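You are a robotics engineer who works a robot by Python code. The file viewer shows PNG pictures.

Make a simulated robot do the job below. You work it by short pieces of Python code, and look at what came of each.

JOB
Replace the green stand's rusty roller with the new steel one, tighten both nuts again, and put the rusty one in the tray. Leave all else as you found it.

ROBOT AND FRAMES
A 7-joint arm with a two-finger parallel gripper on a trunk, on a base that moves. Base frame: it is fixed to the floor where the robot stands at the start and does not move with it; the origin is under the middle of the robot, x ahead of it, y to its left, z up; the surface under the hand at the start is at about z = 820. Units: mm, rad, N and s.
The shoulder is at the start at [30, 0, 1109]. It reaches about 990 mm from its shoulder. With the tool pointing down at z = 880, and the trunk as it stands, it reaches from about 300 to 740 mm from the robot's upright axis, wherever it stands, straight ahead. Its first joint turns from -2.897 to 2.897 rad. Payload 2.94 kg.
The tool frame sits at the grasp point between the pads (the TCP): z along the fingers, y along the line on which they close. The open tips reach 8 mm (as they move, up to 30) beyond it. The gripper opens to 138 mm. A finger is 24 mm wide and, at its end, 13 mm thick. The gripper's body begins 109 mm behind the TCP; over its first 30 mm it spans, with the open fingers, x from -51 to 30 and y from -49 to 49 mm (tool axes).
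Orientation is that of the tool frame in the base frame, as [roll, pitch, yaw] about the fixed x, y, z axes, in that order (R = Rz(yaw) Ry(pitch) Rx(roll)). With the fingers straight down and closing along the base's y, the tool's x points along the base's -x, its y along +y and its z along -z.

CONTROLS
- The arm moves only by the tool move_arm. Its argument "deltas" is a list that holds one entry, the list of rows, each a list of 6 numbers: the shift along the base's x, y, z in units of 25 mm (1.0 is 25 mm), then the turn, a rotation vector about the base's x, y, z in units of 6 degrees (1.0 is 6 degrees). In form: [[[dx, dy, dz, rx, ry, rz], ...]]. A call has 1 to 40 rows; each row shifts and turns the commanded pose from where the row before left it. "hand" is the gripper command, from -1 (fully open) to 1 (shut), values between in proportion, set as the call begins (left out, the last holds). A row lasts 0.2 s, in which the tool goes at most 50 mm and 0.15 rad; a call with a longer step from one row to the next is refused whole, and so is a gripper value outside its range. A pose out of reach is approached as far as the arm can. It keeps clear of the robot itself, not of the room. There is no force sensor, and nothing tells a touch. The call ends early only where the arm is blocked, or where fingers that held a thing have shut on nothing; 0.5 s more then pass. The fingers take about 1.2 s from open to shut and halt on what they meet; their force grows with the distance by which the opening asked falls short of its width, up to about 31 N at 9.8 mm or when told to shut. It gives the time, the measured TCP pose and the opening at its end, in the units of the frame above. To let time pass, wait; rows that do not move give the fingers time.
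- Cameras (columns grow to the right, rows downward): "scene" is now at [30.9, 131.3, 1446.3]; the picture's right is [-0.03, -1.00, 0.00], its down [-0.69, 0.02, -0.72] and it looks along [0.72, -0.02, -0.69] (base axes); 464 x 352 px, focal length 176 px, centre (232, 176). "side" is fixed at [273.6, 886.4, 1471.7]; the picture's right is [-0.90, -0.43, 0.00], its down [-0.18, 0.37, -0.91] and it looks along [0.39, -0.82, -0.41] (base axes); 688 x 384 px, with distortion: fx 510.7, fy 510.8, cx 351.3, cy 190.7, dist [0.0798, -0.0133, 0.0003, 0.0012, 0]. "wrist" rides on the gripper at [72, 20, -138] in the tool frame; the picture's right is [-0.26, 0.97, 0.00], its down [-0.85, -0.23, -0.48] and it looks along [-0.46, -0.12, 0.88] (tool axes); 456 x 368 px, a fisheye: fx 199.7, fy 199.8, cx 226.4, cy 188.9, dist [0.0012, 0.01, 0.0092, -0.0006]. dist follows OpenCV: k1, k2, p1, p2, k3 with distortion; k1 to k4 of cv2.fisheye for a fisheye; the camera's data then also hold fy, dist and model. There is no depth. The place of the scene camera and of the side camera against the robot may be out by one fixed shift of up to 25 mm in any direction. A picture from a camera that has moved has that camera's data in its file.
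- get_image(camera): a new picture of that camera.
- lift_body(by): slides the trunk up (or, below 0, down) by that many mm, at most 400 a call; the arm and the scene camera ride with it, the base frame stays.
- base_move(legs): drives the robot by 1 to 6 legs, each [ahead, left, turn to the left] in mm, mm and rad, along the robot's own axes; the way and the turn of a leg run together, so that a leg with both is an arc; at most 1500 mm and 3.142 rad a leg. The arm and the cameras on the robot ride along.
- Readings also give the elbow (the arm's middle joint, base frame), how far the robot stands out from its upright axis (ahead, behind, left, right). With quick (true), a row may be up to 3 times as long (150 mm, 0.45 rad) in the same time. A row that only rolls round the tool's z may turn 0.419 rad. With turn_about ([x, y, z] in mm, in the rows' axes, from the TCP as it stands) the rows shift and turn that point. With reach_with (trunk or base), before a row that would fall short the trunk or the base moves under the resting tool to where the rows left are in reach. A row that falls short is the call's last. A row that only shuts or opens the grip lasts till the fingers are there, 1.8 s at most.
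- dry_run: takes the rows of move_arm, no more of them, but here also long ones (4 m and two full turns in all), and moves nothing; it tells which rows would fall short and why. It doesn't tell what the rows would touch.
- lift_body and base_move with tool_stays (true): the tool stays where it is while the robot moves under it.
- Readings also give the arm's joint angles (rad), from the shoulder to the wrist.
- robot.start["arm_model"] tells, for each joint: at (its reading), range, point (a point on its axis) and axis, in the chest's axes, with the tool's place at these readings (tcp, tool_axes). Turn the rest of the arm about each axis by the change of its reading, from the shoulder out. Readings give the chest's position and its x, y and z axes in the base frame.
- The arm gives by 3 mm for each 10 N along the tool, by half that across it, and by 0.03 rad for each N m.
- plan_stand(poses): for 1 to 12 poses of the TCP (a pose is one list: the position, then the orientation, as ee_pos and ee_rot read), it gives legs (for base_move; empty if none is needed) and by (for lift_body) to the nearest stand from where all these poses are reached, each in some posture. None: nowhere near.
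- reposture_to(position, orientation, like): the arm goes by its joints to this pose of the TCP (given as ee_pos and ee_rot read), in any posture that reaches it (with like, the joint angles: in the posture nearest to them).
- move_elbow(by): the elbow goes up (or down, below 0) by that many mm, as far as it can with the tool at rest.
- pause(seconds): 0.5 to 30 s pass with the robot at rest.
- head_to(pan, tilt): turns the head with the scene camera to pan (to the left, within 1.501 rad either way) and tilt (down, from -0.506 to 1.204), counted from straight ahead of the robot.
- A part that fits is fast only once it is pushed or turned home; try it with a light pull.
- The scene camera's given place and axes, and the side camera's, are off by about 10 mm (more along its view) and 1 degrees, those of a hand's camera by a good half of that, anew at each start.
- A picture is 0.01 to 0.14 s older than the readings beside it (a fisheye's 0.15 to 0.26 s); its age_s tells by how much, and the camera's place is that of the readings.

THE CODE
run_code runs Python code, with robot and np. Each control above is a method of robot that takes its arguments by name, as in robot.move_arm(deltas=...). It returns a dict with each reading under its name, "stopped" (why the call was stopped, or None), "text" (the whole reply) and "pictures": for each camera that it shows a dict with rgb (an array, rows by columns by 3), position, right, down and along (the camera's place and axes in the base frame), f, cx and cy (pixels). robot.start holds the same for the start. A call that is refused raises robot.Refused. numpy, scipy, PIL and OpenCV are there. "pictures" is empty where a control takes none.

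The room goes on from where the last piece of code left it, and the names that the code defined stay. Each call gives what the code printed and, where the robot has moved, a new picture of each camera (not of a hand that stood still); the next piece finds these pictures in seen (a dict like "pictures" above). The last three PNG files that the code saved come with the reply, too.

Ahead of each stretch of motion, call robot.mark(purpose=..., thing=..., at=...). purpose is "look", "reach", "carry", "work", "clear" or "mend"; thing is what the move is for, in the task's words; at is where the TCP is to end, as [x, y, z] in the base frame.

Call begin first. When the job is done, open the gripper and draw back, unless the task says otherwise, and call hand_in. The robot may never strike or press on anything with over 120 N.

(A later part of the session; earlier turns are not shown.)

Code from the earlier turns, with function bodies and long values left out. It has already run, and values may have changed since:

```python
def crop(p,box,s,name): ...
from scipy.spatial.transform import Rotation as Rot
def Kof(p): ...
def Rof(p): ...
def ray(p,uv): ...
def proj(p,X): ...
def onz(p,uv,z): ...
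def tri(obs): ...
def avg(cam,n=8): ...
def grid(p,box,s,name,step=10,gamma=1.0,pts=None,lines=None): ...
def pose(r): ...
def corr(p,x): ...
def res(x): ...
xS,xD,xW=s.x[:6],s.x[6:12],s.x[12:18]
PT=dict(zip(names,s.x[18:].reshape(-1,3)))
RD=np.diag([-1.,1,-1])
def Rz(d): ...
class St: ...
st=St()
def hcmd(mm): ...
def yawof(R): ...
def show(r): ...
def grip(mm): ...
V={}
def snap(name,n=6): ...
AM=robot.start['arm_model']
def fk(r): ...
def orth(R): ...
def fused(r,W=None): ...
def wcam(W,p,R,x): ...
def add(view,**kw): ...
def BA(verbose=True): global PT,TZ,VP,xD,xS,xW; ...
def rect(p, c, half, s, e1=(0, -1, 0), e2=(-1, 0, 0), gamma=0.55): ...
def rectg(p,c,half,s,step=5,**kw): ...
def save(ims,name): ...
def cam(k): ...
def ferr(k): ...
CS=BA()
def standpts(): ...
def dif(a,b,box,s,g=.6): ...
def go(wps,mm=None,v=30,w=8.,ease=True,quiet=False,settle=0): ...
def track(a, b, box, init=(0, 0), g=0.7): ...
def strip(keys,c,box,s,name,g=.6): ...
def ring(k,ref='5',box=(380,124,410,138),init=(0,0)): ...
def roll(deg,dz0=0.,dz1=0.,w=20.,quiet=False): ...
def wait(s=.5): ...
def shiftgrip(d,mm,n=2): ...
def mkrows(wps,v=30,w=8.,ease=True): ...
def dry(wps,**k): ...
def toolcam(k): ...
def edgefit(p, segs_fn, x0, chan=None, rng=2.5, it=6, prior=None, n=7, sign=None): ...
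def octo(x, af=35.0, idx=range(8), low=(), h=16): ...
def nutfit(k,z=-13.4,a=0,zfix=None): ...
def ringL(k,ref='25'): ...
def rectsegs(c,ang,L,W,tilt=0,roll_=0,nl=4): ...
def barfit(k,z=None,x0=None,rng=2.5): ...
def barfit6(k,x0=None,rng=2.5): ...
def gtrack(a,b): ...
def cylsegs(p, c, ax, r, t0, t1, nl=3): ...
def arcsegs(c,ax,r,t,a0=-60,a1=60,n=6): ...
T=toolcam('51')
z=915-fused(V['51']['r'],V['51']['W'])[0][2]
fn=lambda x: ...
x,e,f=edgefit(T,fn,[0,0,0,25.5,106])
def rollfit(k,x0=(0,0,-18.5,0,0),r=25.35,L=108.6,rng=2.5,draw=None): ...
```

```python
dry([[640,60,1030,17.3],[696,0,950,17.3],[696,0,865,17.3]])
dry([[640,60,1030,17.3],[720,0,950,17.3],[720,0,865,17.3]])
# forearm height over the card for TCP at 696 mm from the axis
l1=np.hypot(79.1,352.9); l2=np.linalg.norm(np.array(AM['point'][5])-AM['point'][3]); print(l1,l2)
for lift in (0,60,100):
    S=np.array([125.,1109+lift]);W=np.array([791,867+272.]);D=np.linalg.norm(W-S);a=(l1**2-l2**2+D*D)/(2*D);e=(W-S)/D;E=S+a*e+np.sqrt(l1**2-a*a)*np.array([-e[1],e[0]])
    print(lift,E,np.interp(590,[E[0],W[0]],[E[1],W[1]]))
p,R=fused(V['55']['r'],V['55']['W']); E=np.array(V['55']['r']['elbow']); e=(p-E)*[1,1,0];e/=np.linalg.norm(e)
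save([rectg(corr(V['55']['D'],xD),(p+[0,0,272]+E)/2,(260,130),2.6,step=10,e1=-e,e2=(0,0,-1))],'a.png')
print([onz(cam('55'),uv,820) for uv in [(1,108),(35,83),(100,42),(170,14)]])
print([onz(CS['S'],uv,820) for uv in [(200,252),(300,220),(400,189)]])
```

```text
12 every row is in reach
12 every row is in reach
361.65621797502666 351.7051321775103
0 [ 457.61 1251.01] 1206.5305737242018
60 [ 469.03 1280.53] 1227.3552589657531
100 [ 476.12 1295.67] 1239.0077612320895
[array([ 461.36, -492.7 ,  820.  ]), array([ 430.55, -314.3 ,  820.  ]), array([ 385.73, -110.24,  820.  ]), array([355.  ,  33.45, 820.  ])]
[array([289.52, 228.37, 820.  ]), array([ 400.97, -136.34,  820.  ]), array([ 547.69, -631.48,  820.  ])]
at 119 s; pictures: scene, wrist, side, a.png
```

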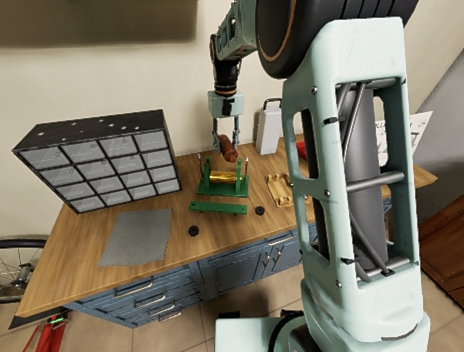

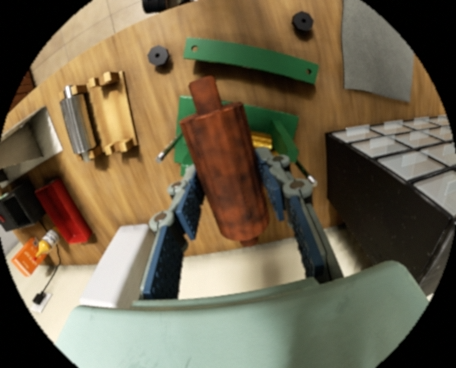

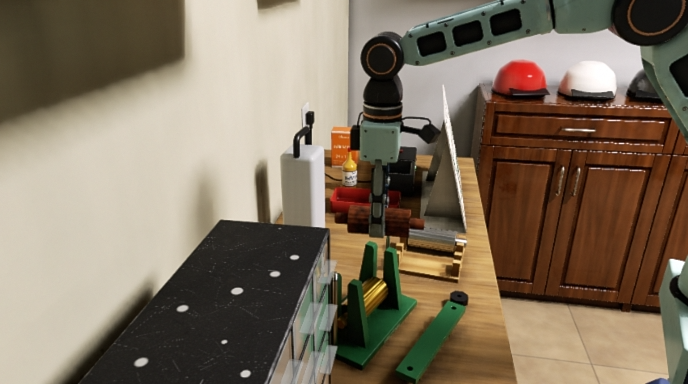

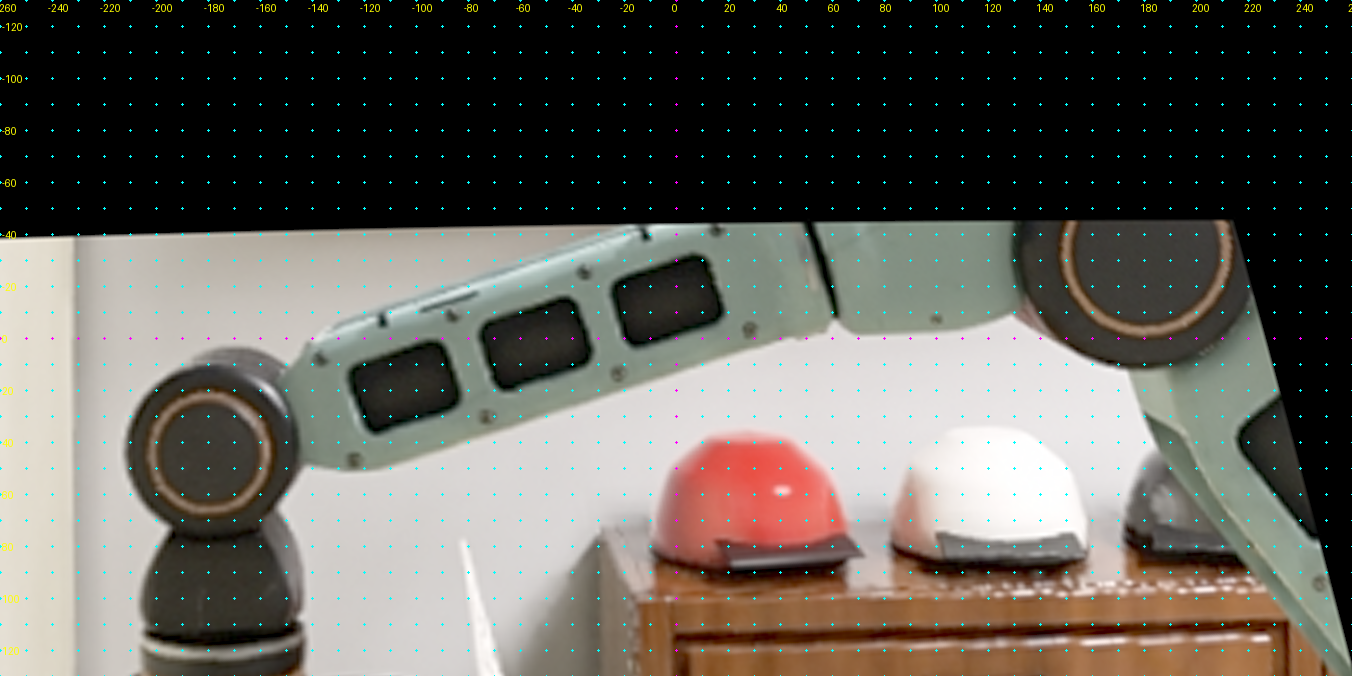

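```python
def rebase(r):
    p,R=fused(r); st.p=p.copy(); y=yawof(R); st.yaw=y+360*round((st.yaw-y)/360); st.r=r
r=robot.base_move(legs=[[95,-310,0]]); print(r['text']); rebase(r); snap('56'); ferr('56'); rollfit('56')
tray=lambda c=(791,-310),a=17.3,z=855:rectsegs([c[0],c[1],z],a,192,100)
grid(cam('56'),(0,0,456,320),3,'a.png',step=20,gamma=.7,lines=tray(),pts=[PT[k] for k in PT])
save([rectg(cam('56'),[791,-310,855],(70,120),4,step=10,e1=-Rz(107.3)[:,0],e2=-Rz(17.3)[:,0])],'b.png')
```

```text
time: 121.7
ee_pos: [663.7, -167.7, 1052.4]
ee_rot: [3.139, -0.001, -2.838]
opening: 48.5
joint angles: [-0.291, 0.539, -0.058, 1.344, 0.033, 1.262, -0.07]
elbow: [328.9, -248.0, 1401.9]
trunk travel left (down, up): [-329.0, 125.0]
robot x, y, heading: [97.0, -307.1, 0.002]
stands out: [624.0, 283.0, 283.0, 283.0]
chest position: [94.1, -308.1, 1108.9]
chest axes: [[1.0, 0.0016, -0.0009], [-0.0016, 1.0, 0.0004], [0.0009, -0.0003, 1.0]]
head pan, tilt: [-0.033, 0.766]
56 fused [ 663.26 -167.86 1053.05] err [-0.07 -0.37  0.23] [0.08 0.14 0.01]
56 roller in hand frame (x,y,z,yaw,tilt) [  0.78  -0.22 -20.58   0.09  -1.2 ] 0.32 0.961038961038961
at 122 s; pictures: scene, wrist, side, a.png, b.png
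```

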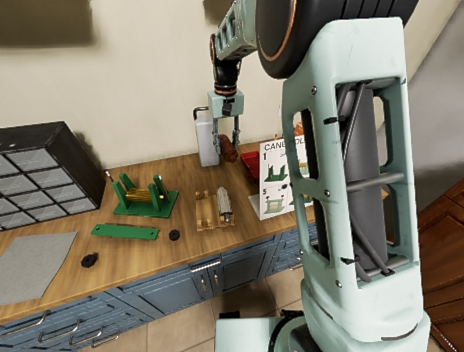

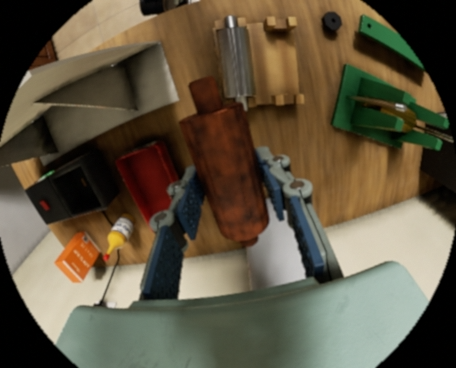

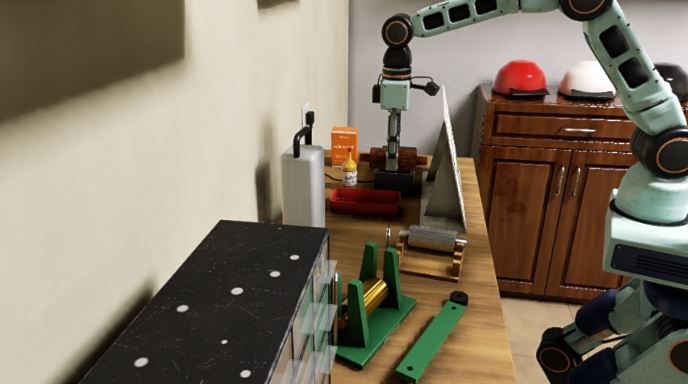

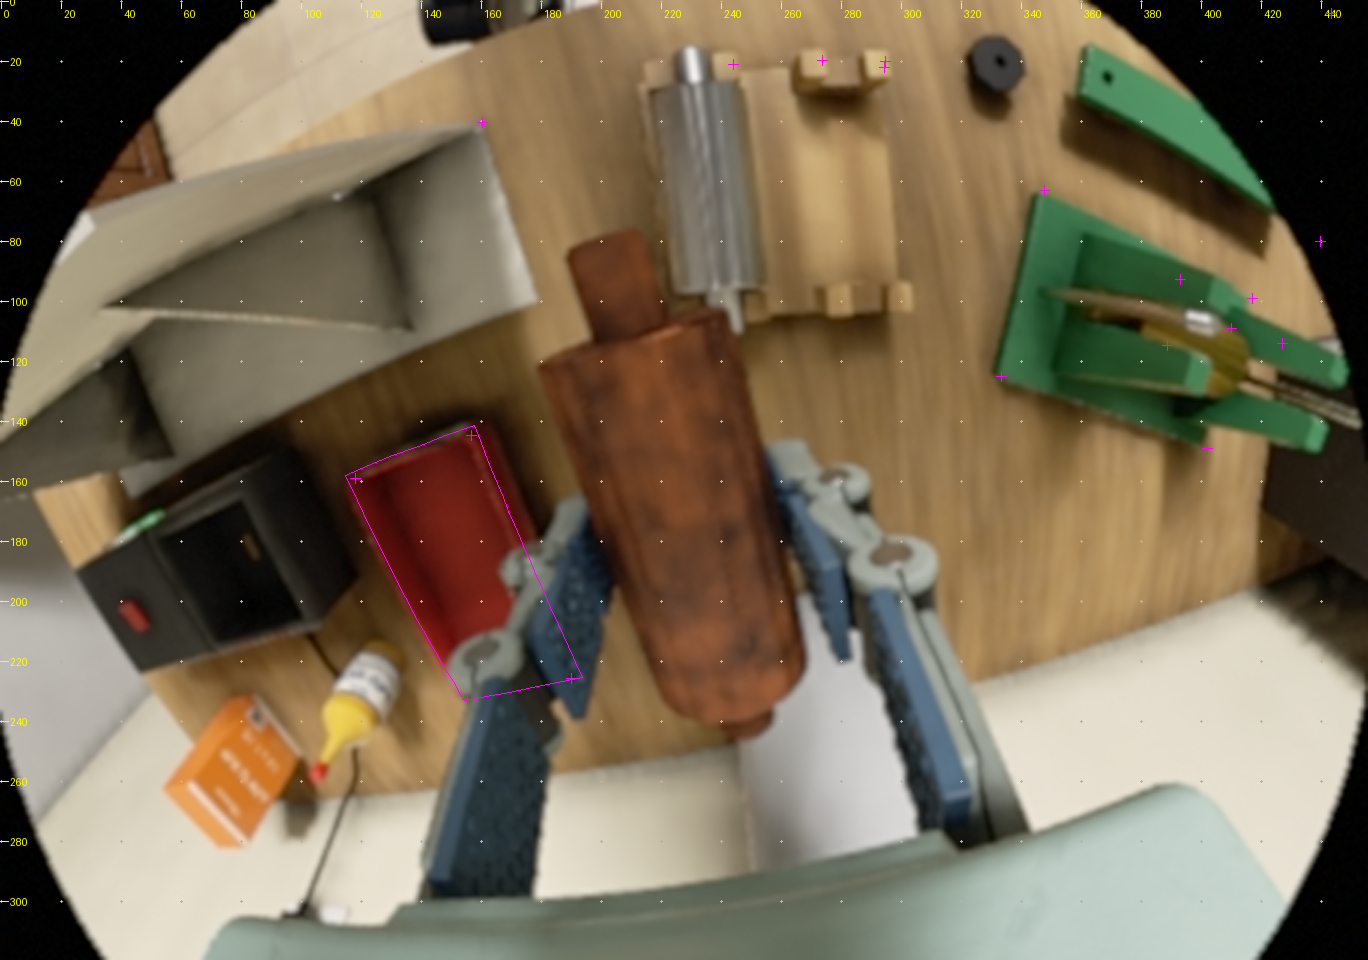

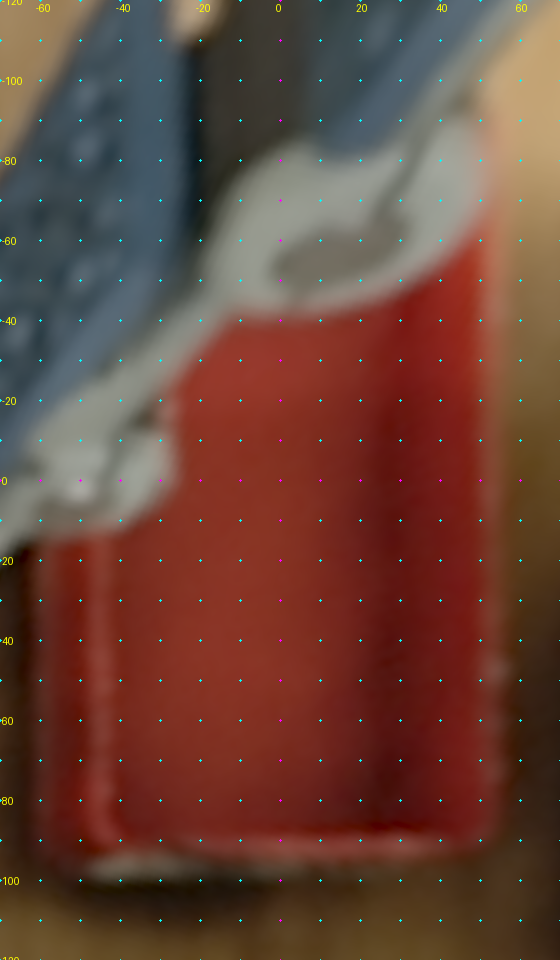

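```python
robot.mark(purpose='carry',thing='rusty roller',at=[794,-313,867])
wp=[[720,-245,1035,17.3],[775,-300,985,17.3],[794,-313,940,17.3],[794,-313,915,17.3,20]]
assert dry(wp)
go(wp,settle=1); snap('57'); ferr('57'); rollfit('57'); print(st.r['elbow'],st.r['joint angles'])
p,R=fused(V['57']['r'],V['57']['W'])
save([rectg(cam('57'),[p[0],p[1],855],(70,120),4,step=10,e1=-Rz(17.3)[:,0],e2=-Rz(17.3)[:,0])],'b.png')
grid(corr(V['57']['D'],xD),(300,30,520,230),5,'a.png',gamma=.7)
```

```text
11 every row is in reach
t125.2 cmd [ 794. -313.  915.] yaw 17.3 | err [ 0.9 -1.4  1.8] rot [0.02 0.06 0.09] open 48.5 j7 -0.339 
57 fused [ 794.49 -314.44  917.11] err [ 0.49 -1.44  2.11] [0.04 0.14 0.1 ]
57 roller in hand frame (x,y,z,yaw,tilt) [  0.84  -0.32 -19.97   0.35  -0.24] 0.36 1.0
[447.9, -307.8, 1261.3] [-0.016, 1.035, -0.066, 0.846, 0.061, 1.264, -0.339]
at 125 s; pictures: scene, wrist, side, b.png, a.png
```

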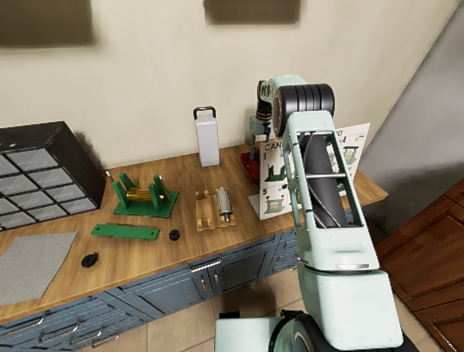

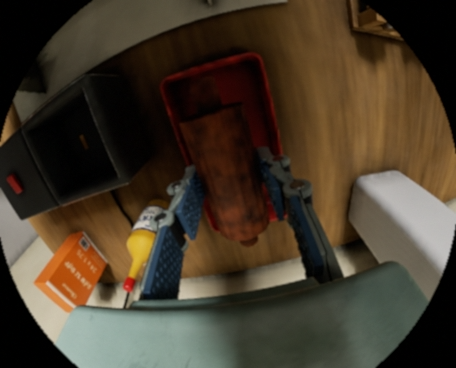

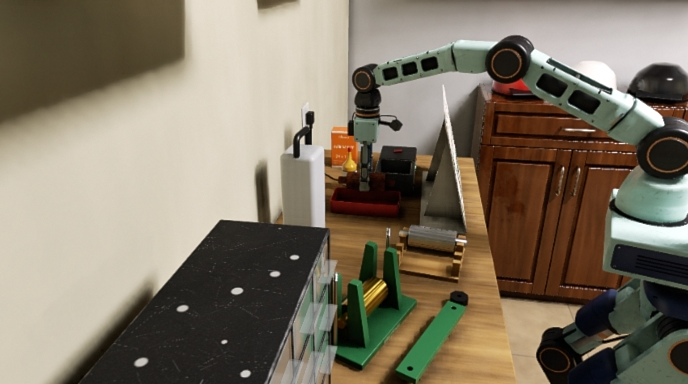

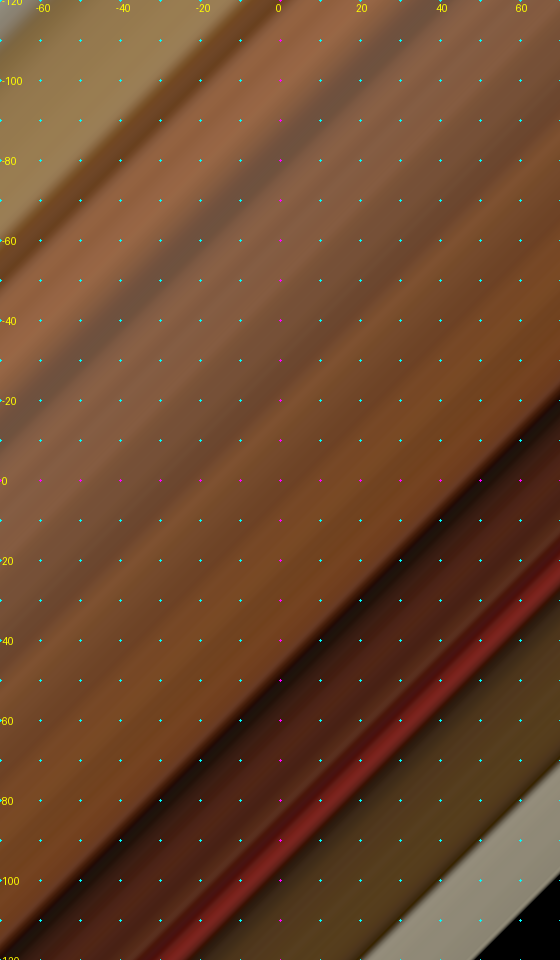

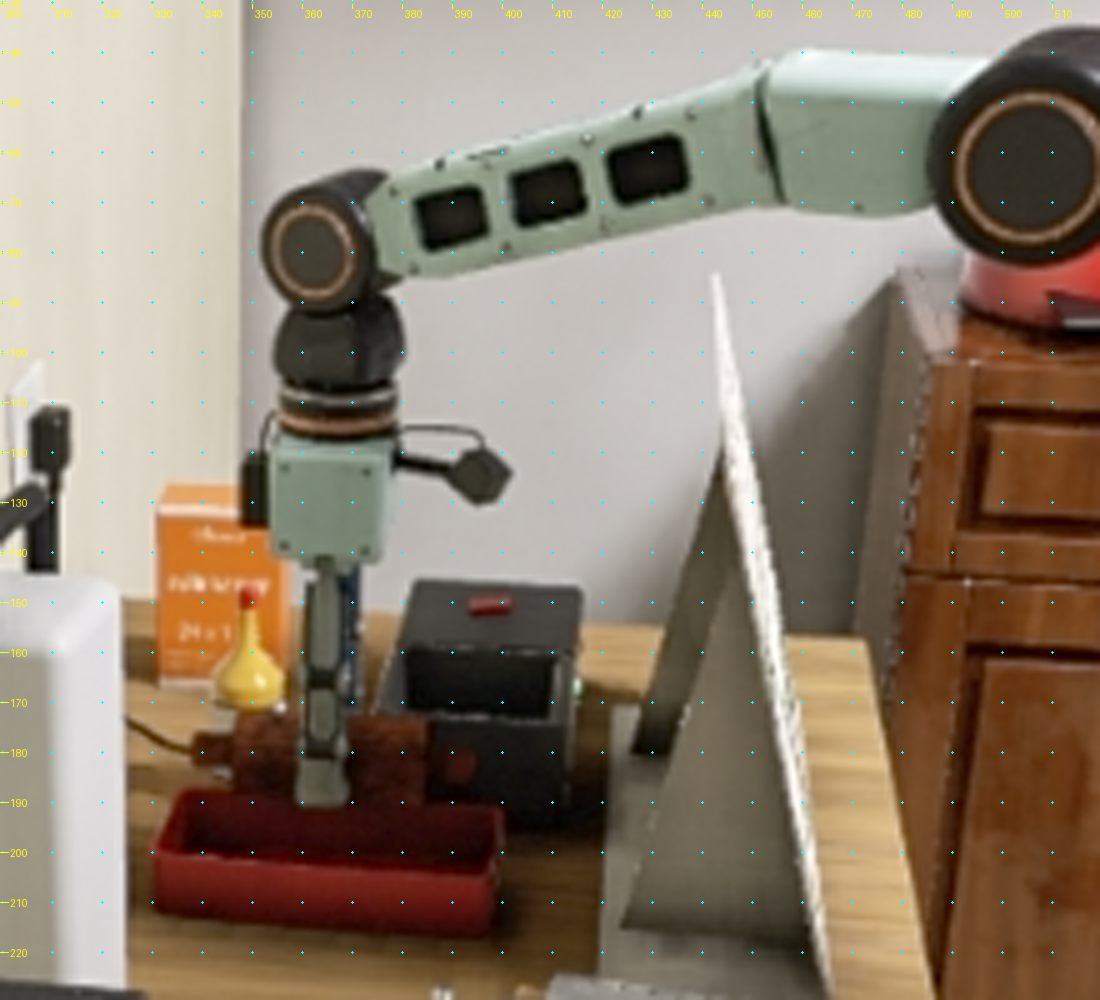

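```python
save([rectg(cam('57'),[p[0],p[1],855],(70,120),4,step=10,e1=-Rz(107.3)[:,0],e2=-Rz(17.3)[:,0],gamma=.45)],'b.png')
```

```text
at 125 s; pictures: b.png
```

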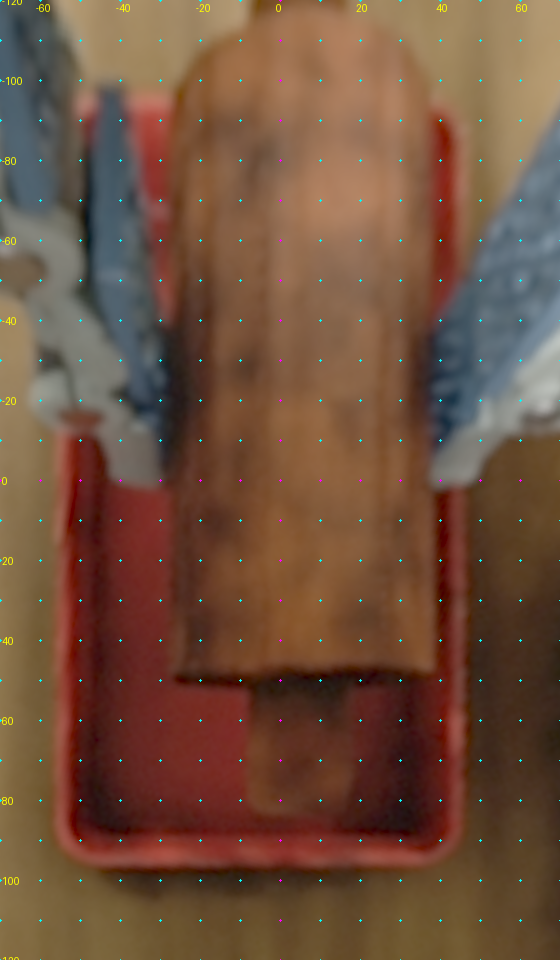

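```python
go([[792.5,-309,895,17.3,15],[792.5,-309,872,17.3,12],[792.5,-309,864.5,17.3,4]],settle=1); snap('58'); ferr('58'); rollfit('58'); gtrack('57','58')
p,R=fused(V['58']['r'],V['58']['W'])
save([rectg(cam('58'),[p[0],p[1],855],(70,120),4,step=10,e1=-Rz(107.3)[:,0],e2=-Rz(17.3)[:,0],gamma=.45)],'b.png')
```

```text
t126.9 cmd [ 792.5 -309.   864.5] yaw 17.3 | err [-2.   0.3  1.5] rot [ 0.02  0.06 -0.02] open 48.5 j7 -0.333 
58 fused [ 791.53 -309.49  865.28] err [-0.97 -0.49  0.78] [0.02 0.13 0.04]
58 roller in hand frame (x,y,z,yaw,tilt) [  1.    -0.24 -19.72   0.16   0.3 ] 0.25 0.961038961038961
57 58 side cam rise -53.18 cmd -50.50 reading -51.83 [-0.14 19.71]
at 127 s; pictures: scene, wrist, side, b.png
```

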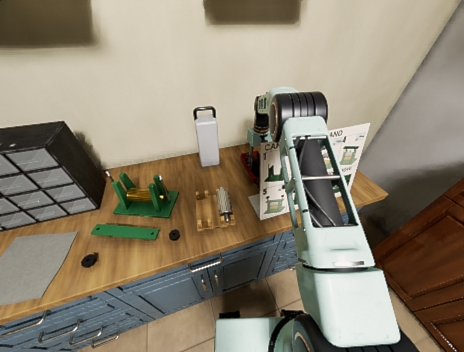

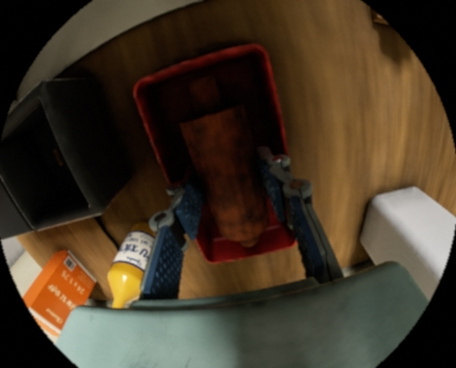

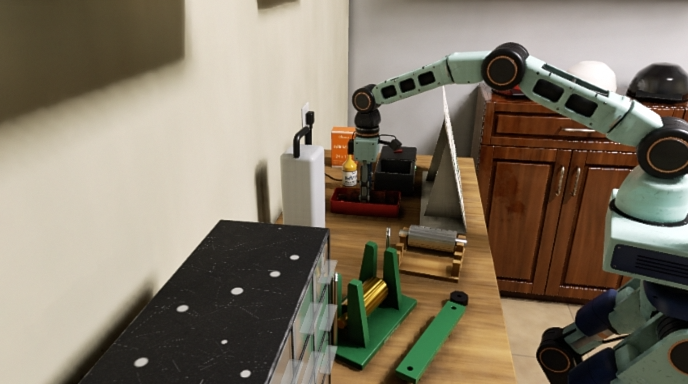

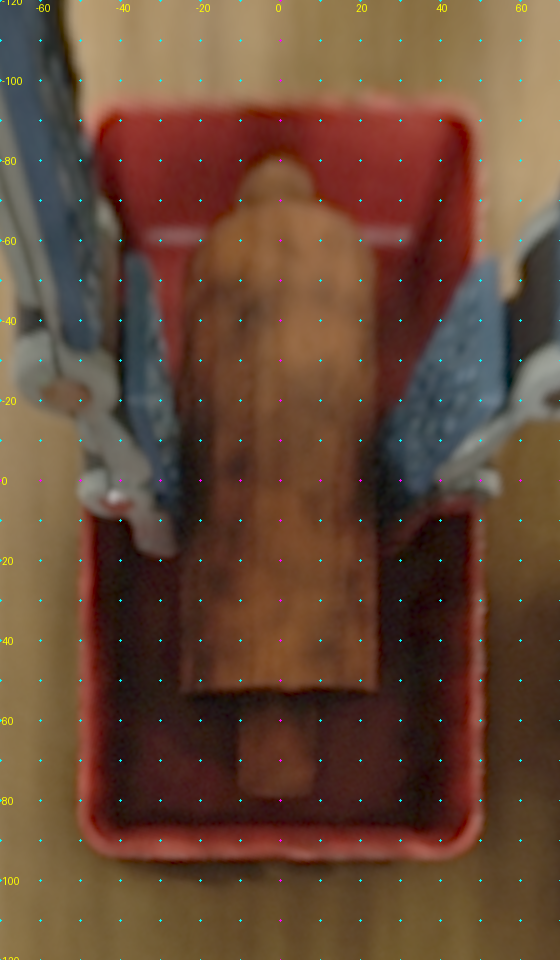

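```python
go([792.5,-309,862,17.3],v=4,settle=1); snap('59',3); ferr('59'); a=gtrack('58','59')
if a>-1.8:
    robot.mark(purpose='clear',thing='rusty roller',at=[665,-170,1053])
    grip(57); snap('60',3); ferr('60'); rollfit('60'); gtrack('59','60')
    strip(['59','60'],'W',(125,30,315,290),3.5,'a.png',g=.45)
```

```text
t127.4 cmd [ 792.5 -309.   862. ] yaw 17.3 | err [-1.1 -1.5  0.9] rot [0.12 0.1  0.09] open 48.5 j7 -0.335 
59 fused [ 791.2  -310.14  863.23] err [-1.3  -1.14  1.23] [0.16 0.11 0.08]
58 59 side cam rise -1.76 cmd -2.50 reading -2.05 [0.35 0.63]
t128.6 cmd [ 792.5 -309.   862. ] yaw 17.3 | err [-2.  -0.4  1.1] rot [0.02 0.06 0.09] open 57.2 j7 -0.335 
60 fused [ 791.23 -309.94  862.88] err [-1.27 -0.94  0.88] [0.06 0.06 0.06]
60 roller in hand frame (x,y,z,yaw,tilt) [  1.39  -0.42 -20.46   0.38  -0.23] 0.32 0.9090909090909091
59 60 side cam rise -0.43 cmd 0.00 reading -0.35 [0.   0.16]
at 129 s; pictures: scene, wrist, side, a.png
```

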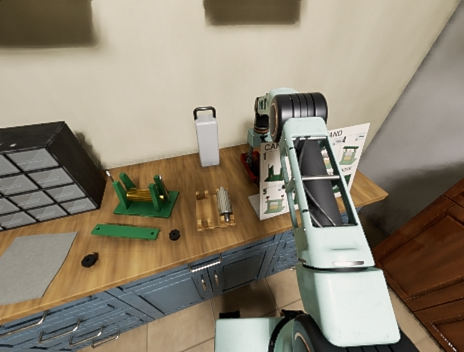

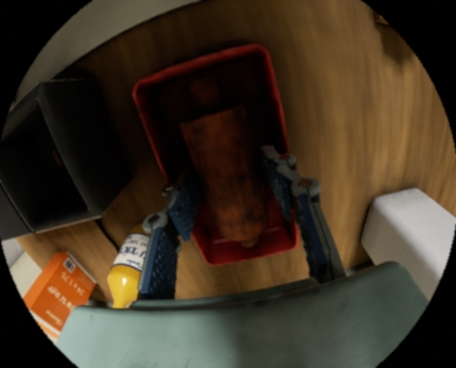

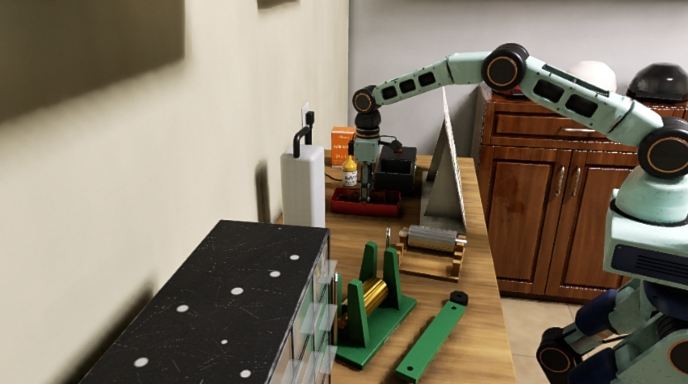

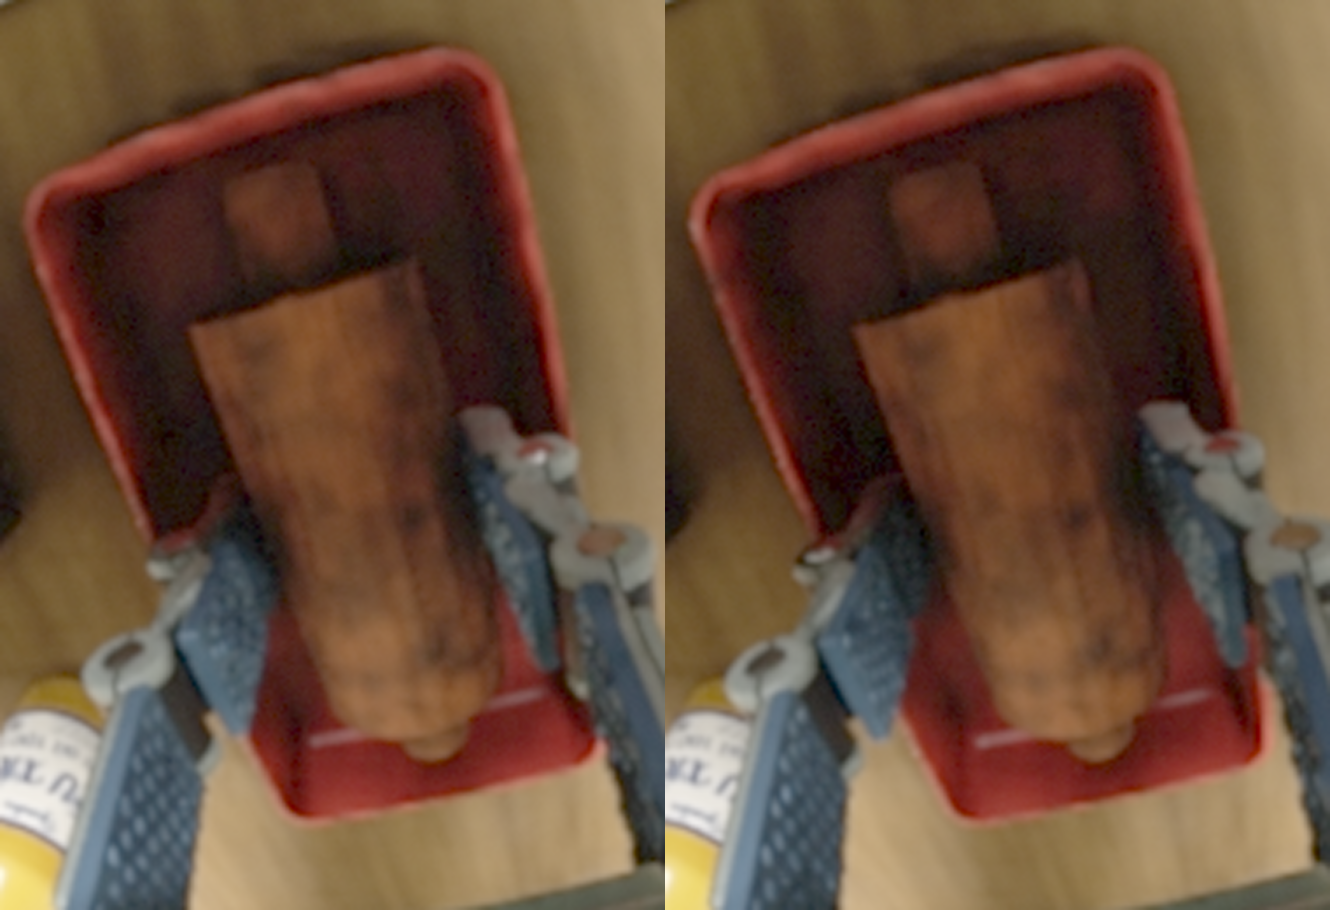

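```python
c56=cam('56'); A=onz(c56,(230,15),862); B=onz(c56,(243.5,110),862); print(A,B,(A+B)/2,np.linalg.norm(A-B),np.degrees(np.arctan2(*(B-A)[1::-1])))
print(tri([(cam('55'),np.array([67.5,85])),(cam('7'),np.array([377.5,95])),(CS['D'],np.array([466.3,241.5]))]))
print(tri([(cam('55'),np.array([86,160.5])),(cam('7'),np.array([309.5,19])),(cam('3'),np.array([350,115.5]))]))
wp=[[792.5,-309,925,17.3,20],[765,-265,965,15],[700,-185,990,12],[610,-155,985,10],[552,-160,945,9.5]]
assert dry(wp,v=38)
```

```text
[ 472.05 -170.42  862.  ] [ 628.28 -143.68  862.  ] [ 550.16 -157.05  862.  ] 158.50303671543267 9.710348443200365
(array([ 469.54, -170.8 ,  859.27]), [array([-0.9,  3.8]), array([0.9, 2.6]), array([1.1, 1.4])])
(array([ 626.28, -152.5 ,  850.28]), [array([2.3, 1. ]), array([3.9, 0.7]), array([ 0.5, -0.4])])
14 every row is in reach
at 129 s; pictures: scene, wrist, side
```

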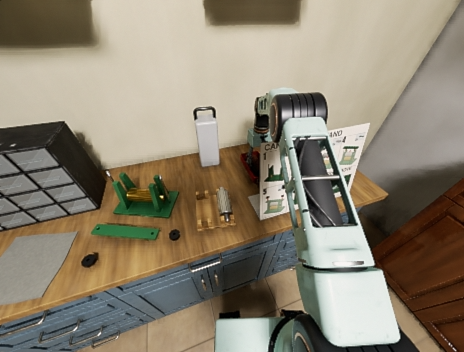

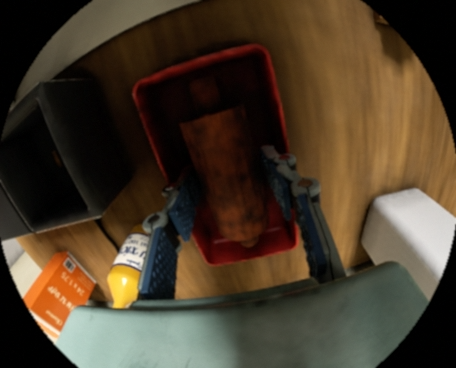

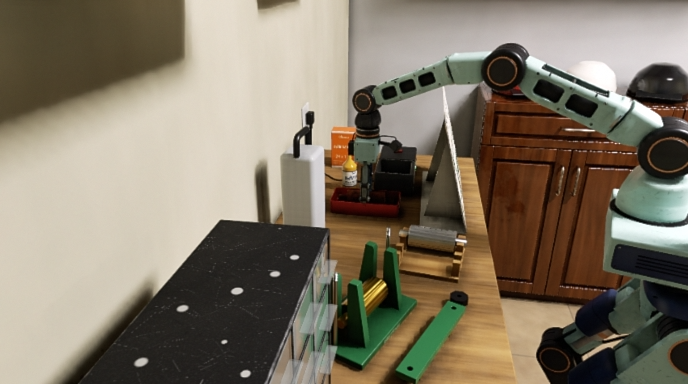

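```python
go([[792.5,-309,925,17.3,20]]); 
robot.mark(purpose='reach',thing='new steel roller',at=[550,-157,875])
go([[765,-265,965,15],[700,-185,990,12],[610,-155,985,10],[551,-157,940,9.7]],mm=72,v=38,settle=2); snap('61'); ferr('61')
c=cam('61')
fn=lambda x:cylsegs(c,x[:3],Rz(x[3])[:,0],25.35,-48,48)+arcsegs(x[:3],Rz(x[3])[:,0],25.35,54.3)+arcsegs(x[:3],Rz(x[3])[:,0],25.35,-54.3,-50,50,4)
x,e,f=edgefit(c,fn,[550,-157,856,9.7],rng=3); print(x,e,f)
grid(c,(150,40,320,240),5,'a.png',gamma=.7,lines=fn(x))
save([rectg(c,x[:3],(60,100),5,step=10,e1=-Rz(x[3]+90)[:,0],e2=-Rz(x[3])[:,0],gamma=.7)],'b.png')
save([rectg(CS['D'],[548,-160,850],(100,45),6,step=10,e1=-Rz(9.5)[:,0],e2=(0,0,-1),gamma=.7)],'c.png')
```

```text
t129.9 cmd [ 792.5 -309.   925. ] yaw 17.3 | err [0.2 0.2 0.9] rot [ 0.05 -0.04  0.09] open 57.2 j7 -0.328 
t132.3 cmd [ 551. -157.  940.] yaw 9.7 | err [-0.4  2.8  0.3] rot [ 0.18 -0.14 -0.1 ] open 72.6 j7 0.148 
61 fused [ 550.35 -154.86  941.23] err [-0.65  2.14  1.23] [ 0.11 -0.22 -0.07]
[ 550.63 -155.52  857.5     9.99] 0.32939233322495154 0.8482142857142857
at 132 s; pictures: scene, wrist, side, a.png, b.png, c.png
```

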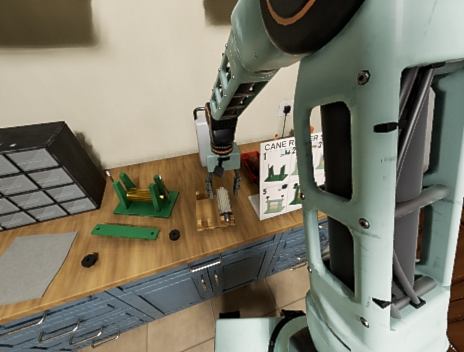

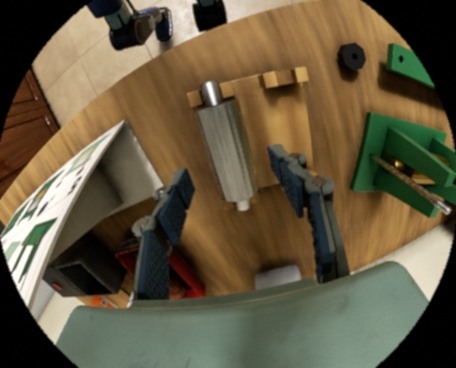

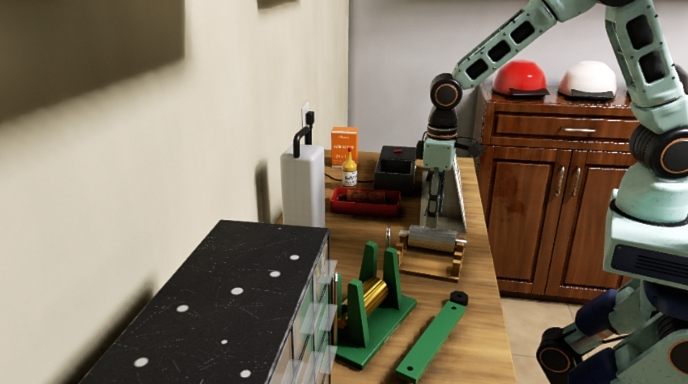

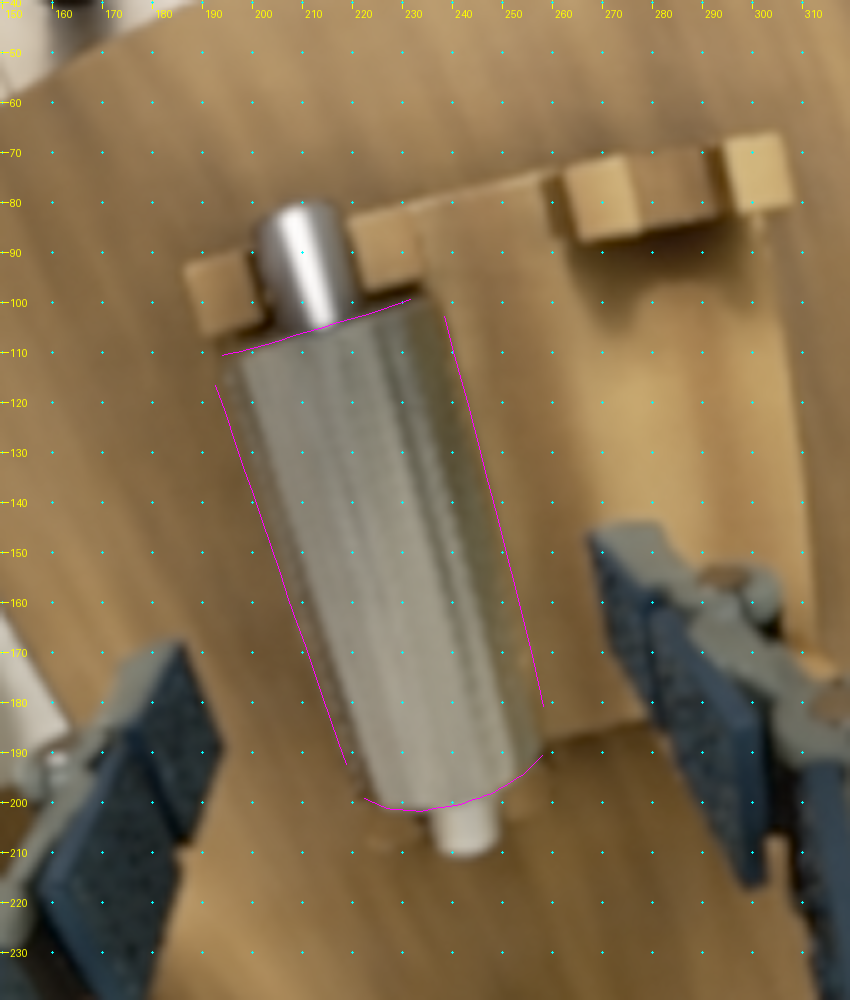

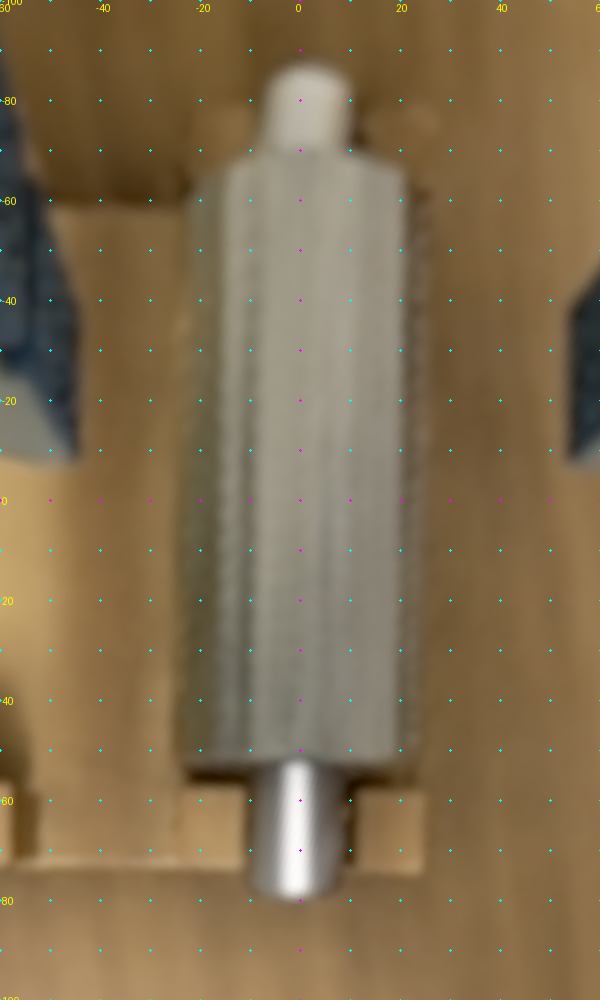

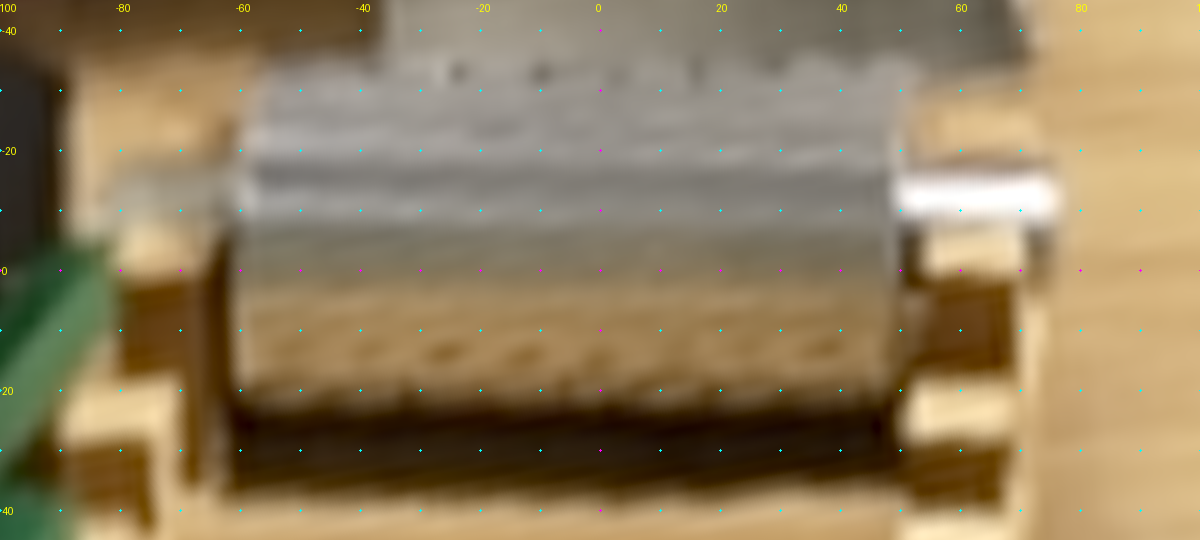

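```python
go([551.2,-157.5,874,9.4],v=18,settle=2); snap('62'); ferr('62'); x=rollfit('62',draw='a.png')
save([rectg(toolcam(k),[0,0,-18],(50,110),4.5,step=10,gamma=.7) for k in ('62','55')],'b.png')
```

```text
t134.2 cmd [ 551.2 -157.5  874. ] yaw 9.4 | err [0.  2.4 0.9] rot [ 0.17 -0.09  0.2 ] open 72.6 j7 0.138 
62 fused [ 551.2  -155.96  874.33] err [0.   1.54 0.33] [ 0.13 -0.06  0.18]
62 roller in hand frame (x,y,z,yaw,tilt) [  3.67  -0.7  -22.78   1.12  -5.52] 0.27 0.8571428571428571
at 134 s; pictures: scene, wrist, side, a.png, b.png
```

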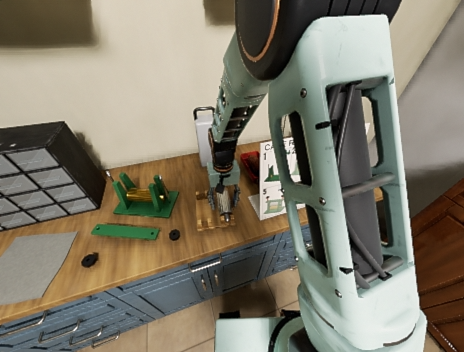

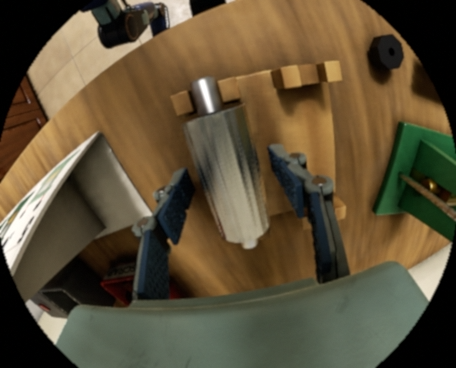

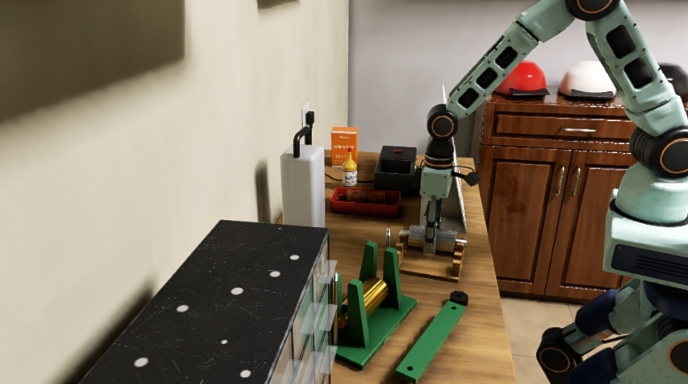

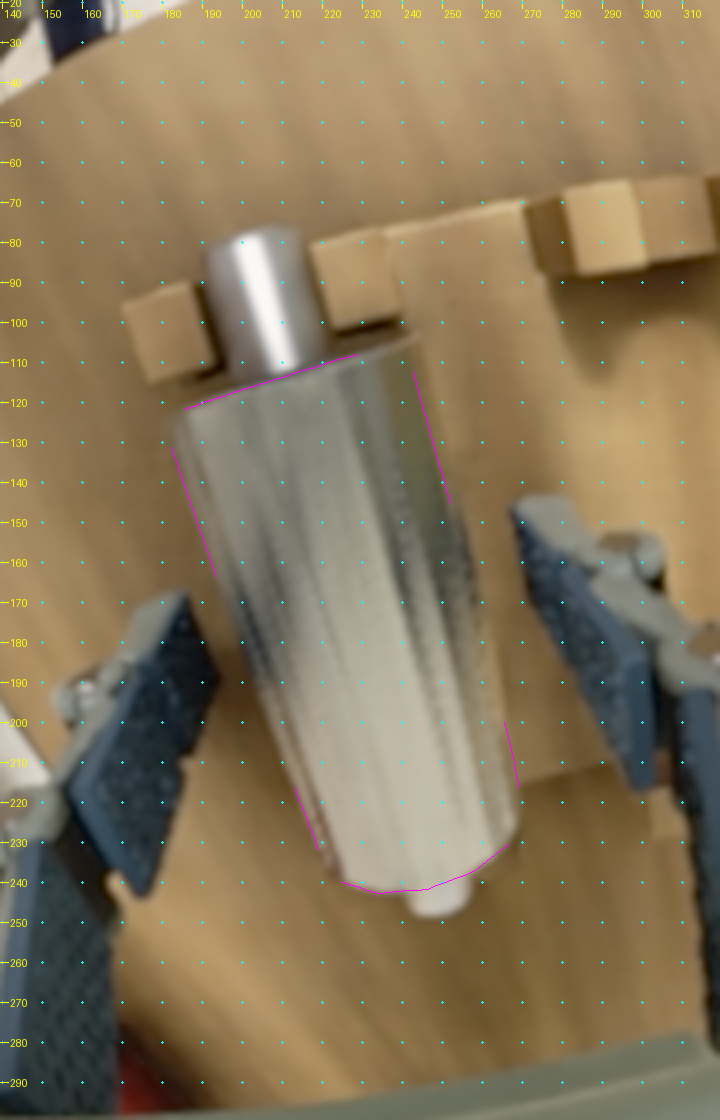

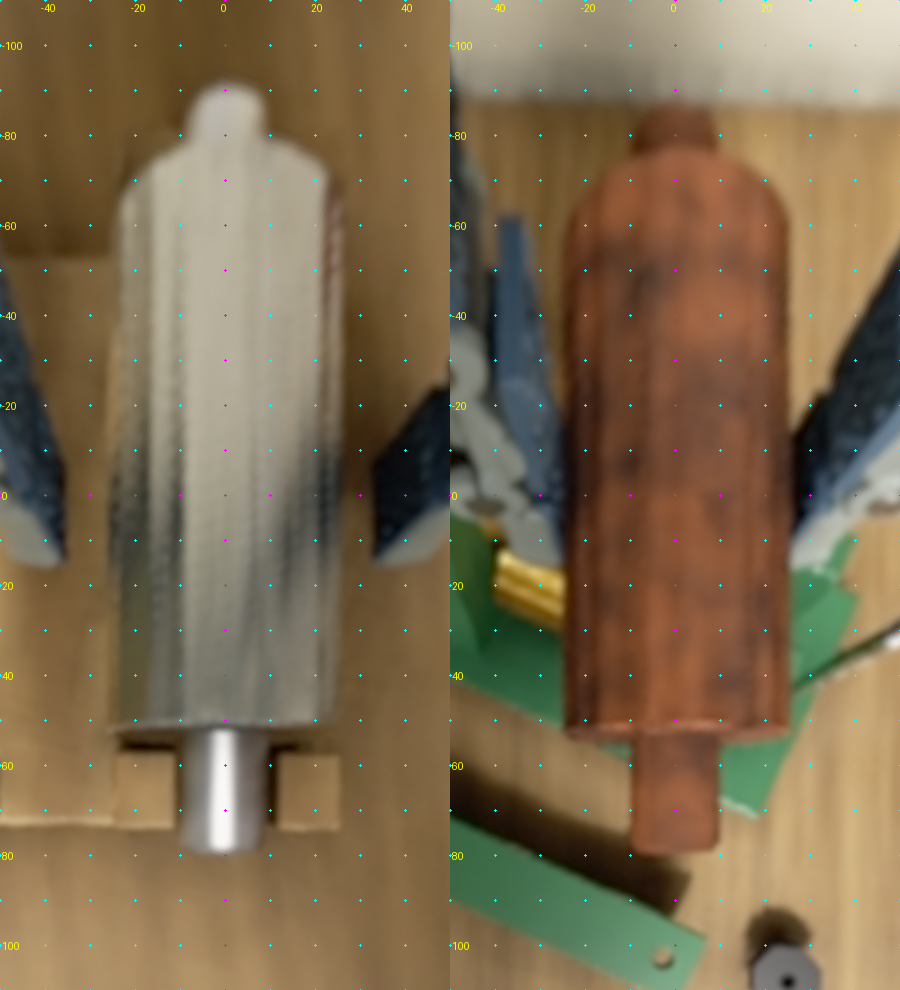

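```python
shiftgrip([0.8,.2,1.0],0,n=4); snap('63'); ferr('63')
assert 46<st.r['opening']<53
robot.mark(purpose='carry',thing='new steel roller',at=[590,155.5,934])
go(list(st.p+[0,0,45])+[9.4],v=8,settle=1); snap('64'); ferr('64')
save([rectg(toolcam(k),[0,0,-18],(50,110),4.5,step=10,gamma=.7) for k in ('63','64','55')],'b.png')
print('cradle',track(V['56']['D'],V['64']['D'],(402,256,462,284)))
```

```text
t135.7 cmd [ 552.  -157.3  875. ] yaw 9.4 | err [-0.2  1.6 -0.4] rot [0.15 0.02 0.2 ] open 48.7 j7 0.136 
63 fused [ 551.73 -155.92  874.49] err [-0.27  1.38 -0.51] [ 0.13 -0.01  0.2 ]
t138.1 cmd [ 552.  -157.3  920. ] yaw 9.4 | err [-0.2 -0.3 -0.2] rot [0.15 0.02 0.2 ] open 48.7 j7 0.141 
64 fused [ 551.72 -157.06  920.1 ] err [-0.28  0.24  0.1 ] [0.11 0.03 0.23]
cradle [ 0.17 -0.11]
at 138 s; pictures: scene, wrist, side, b.png
```

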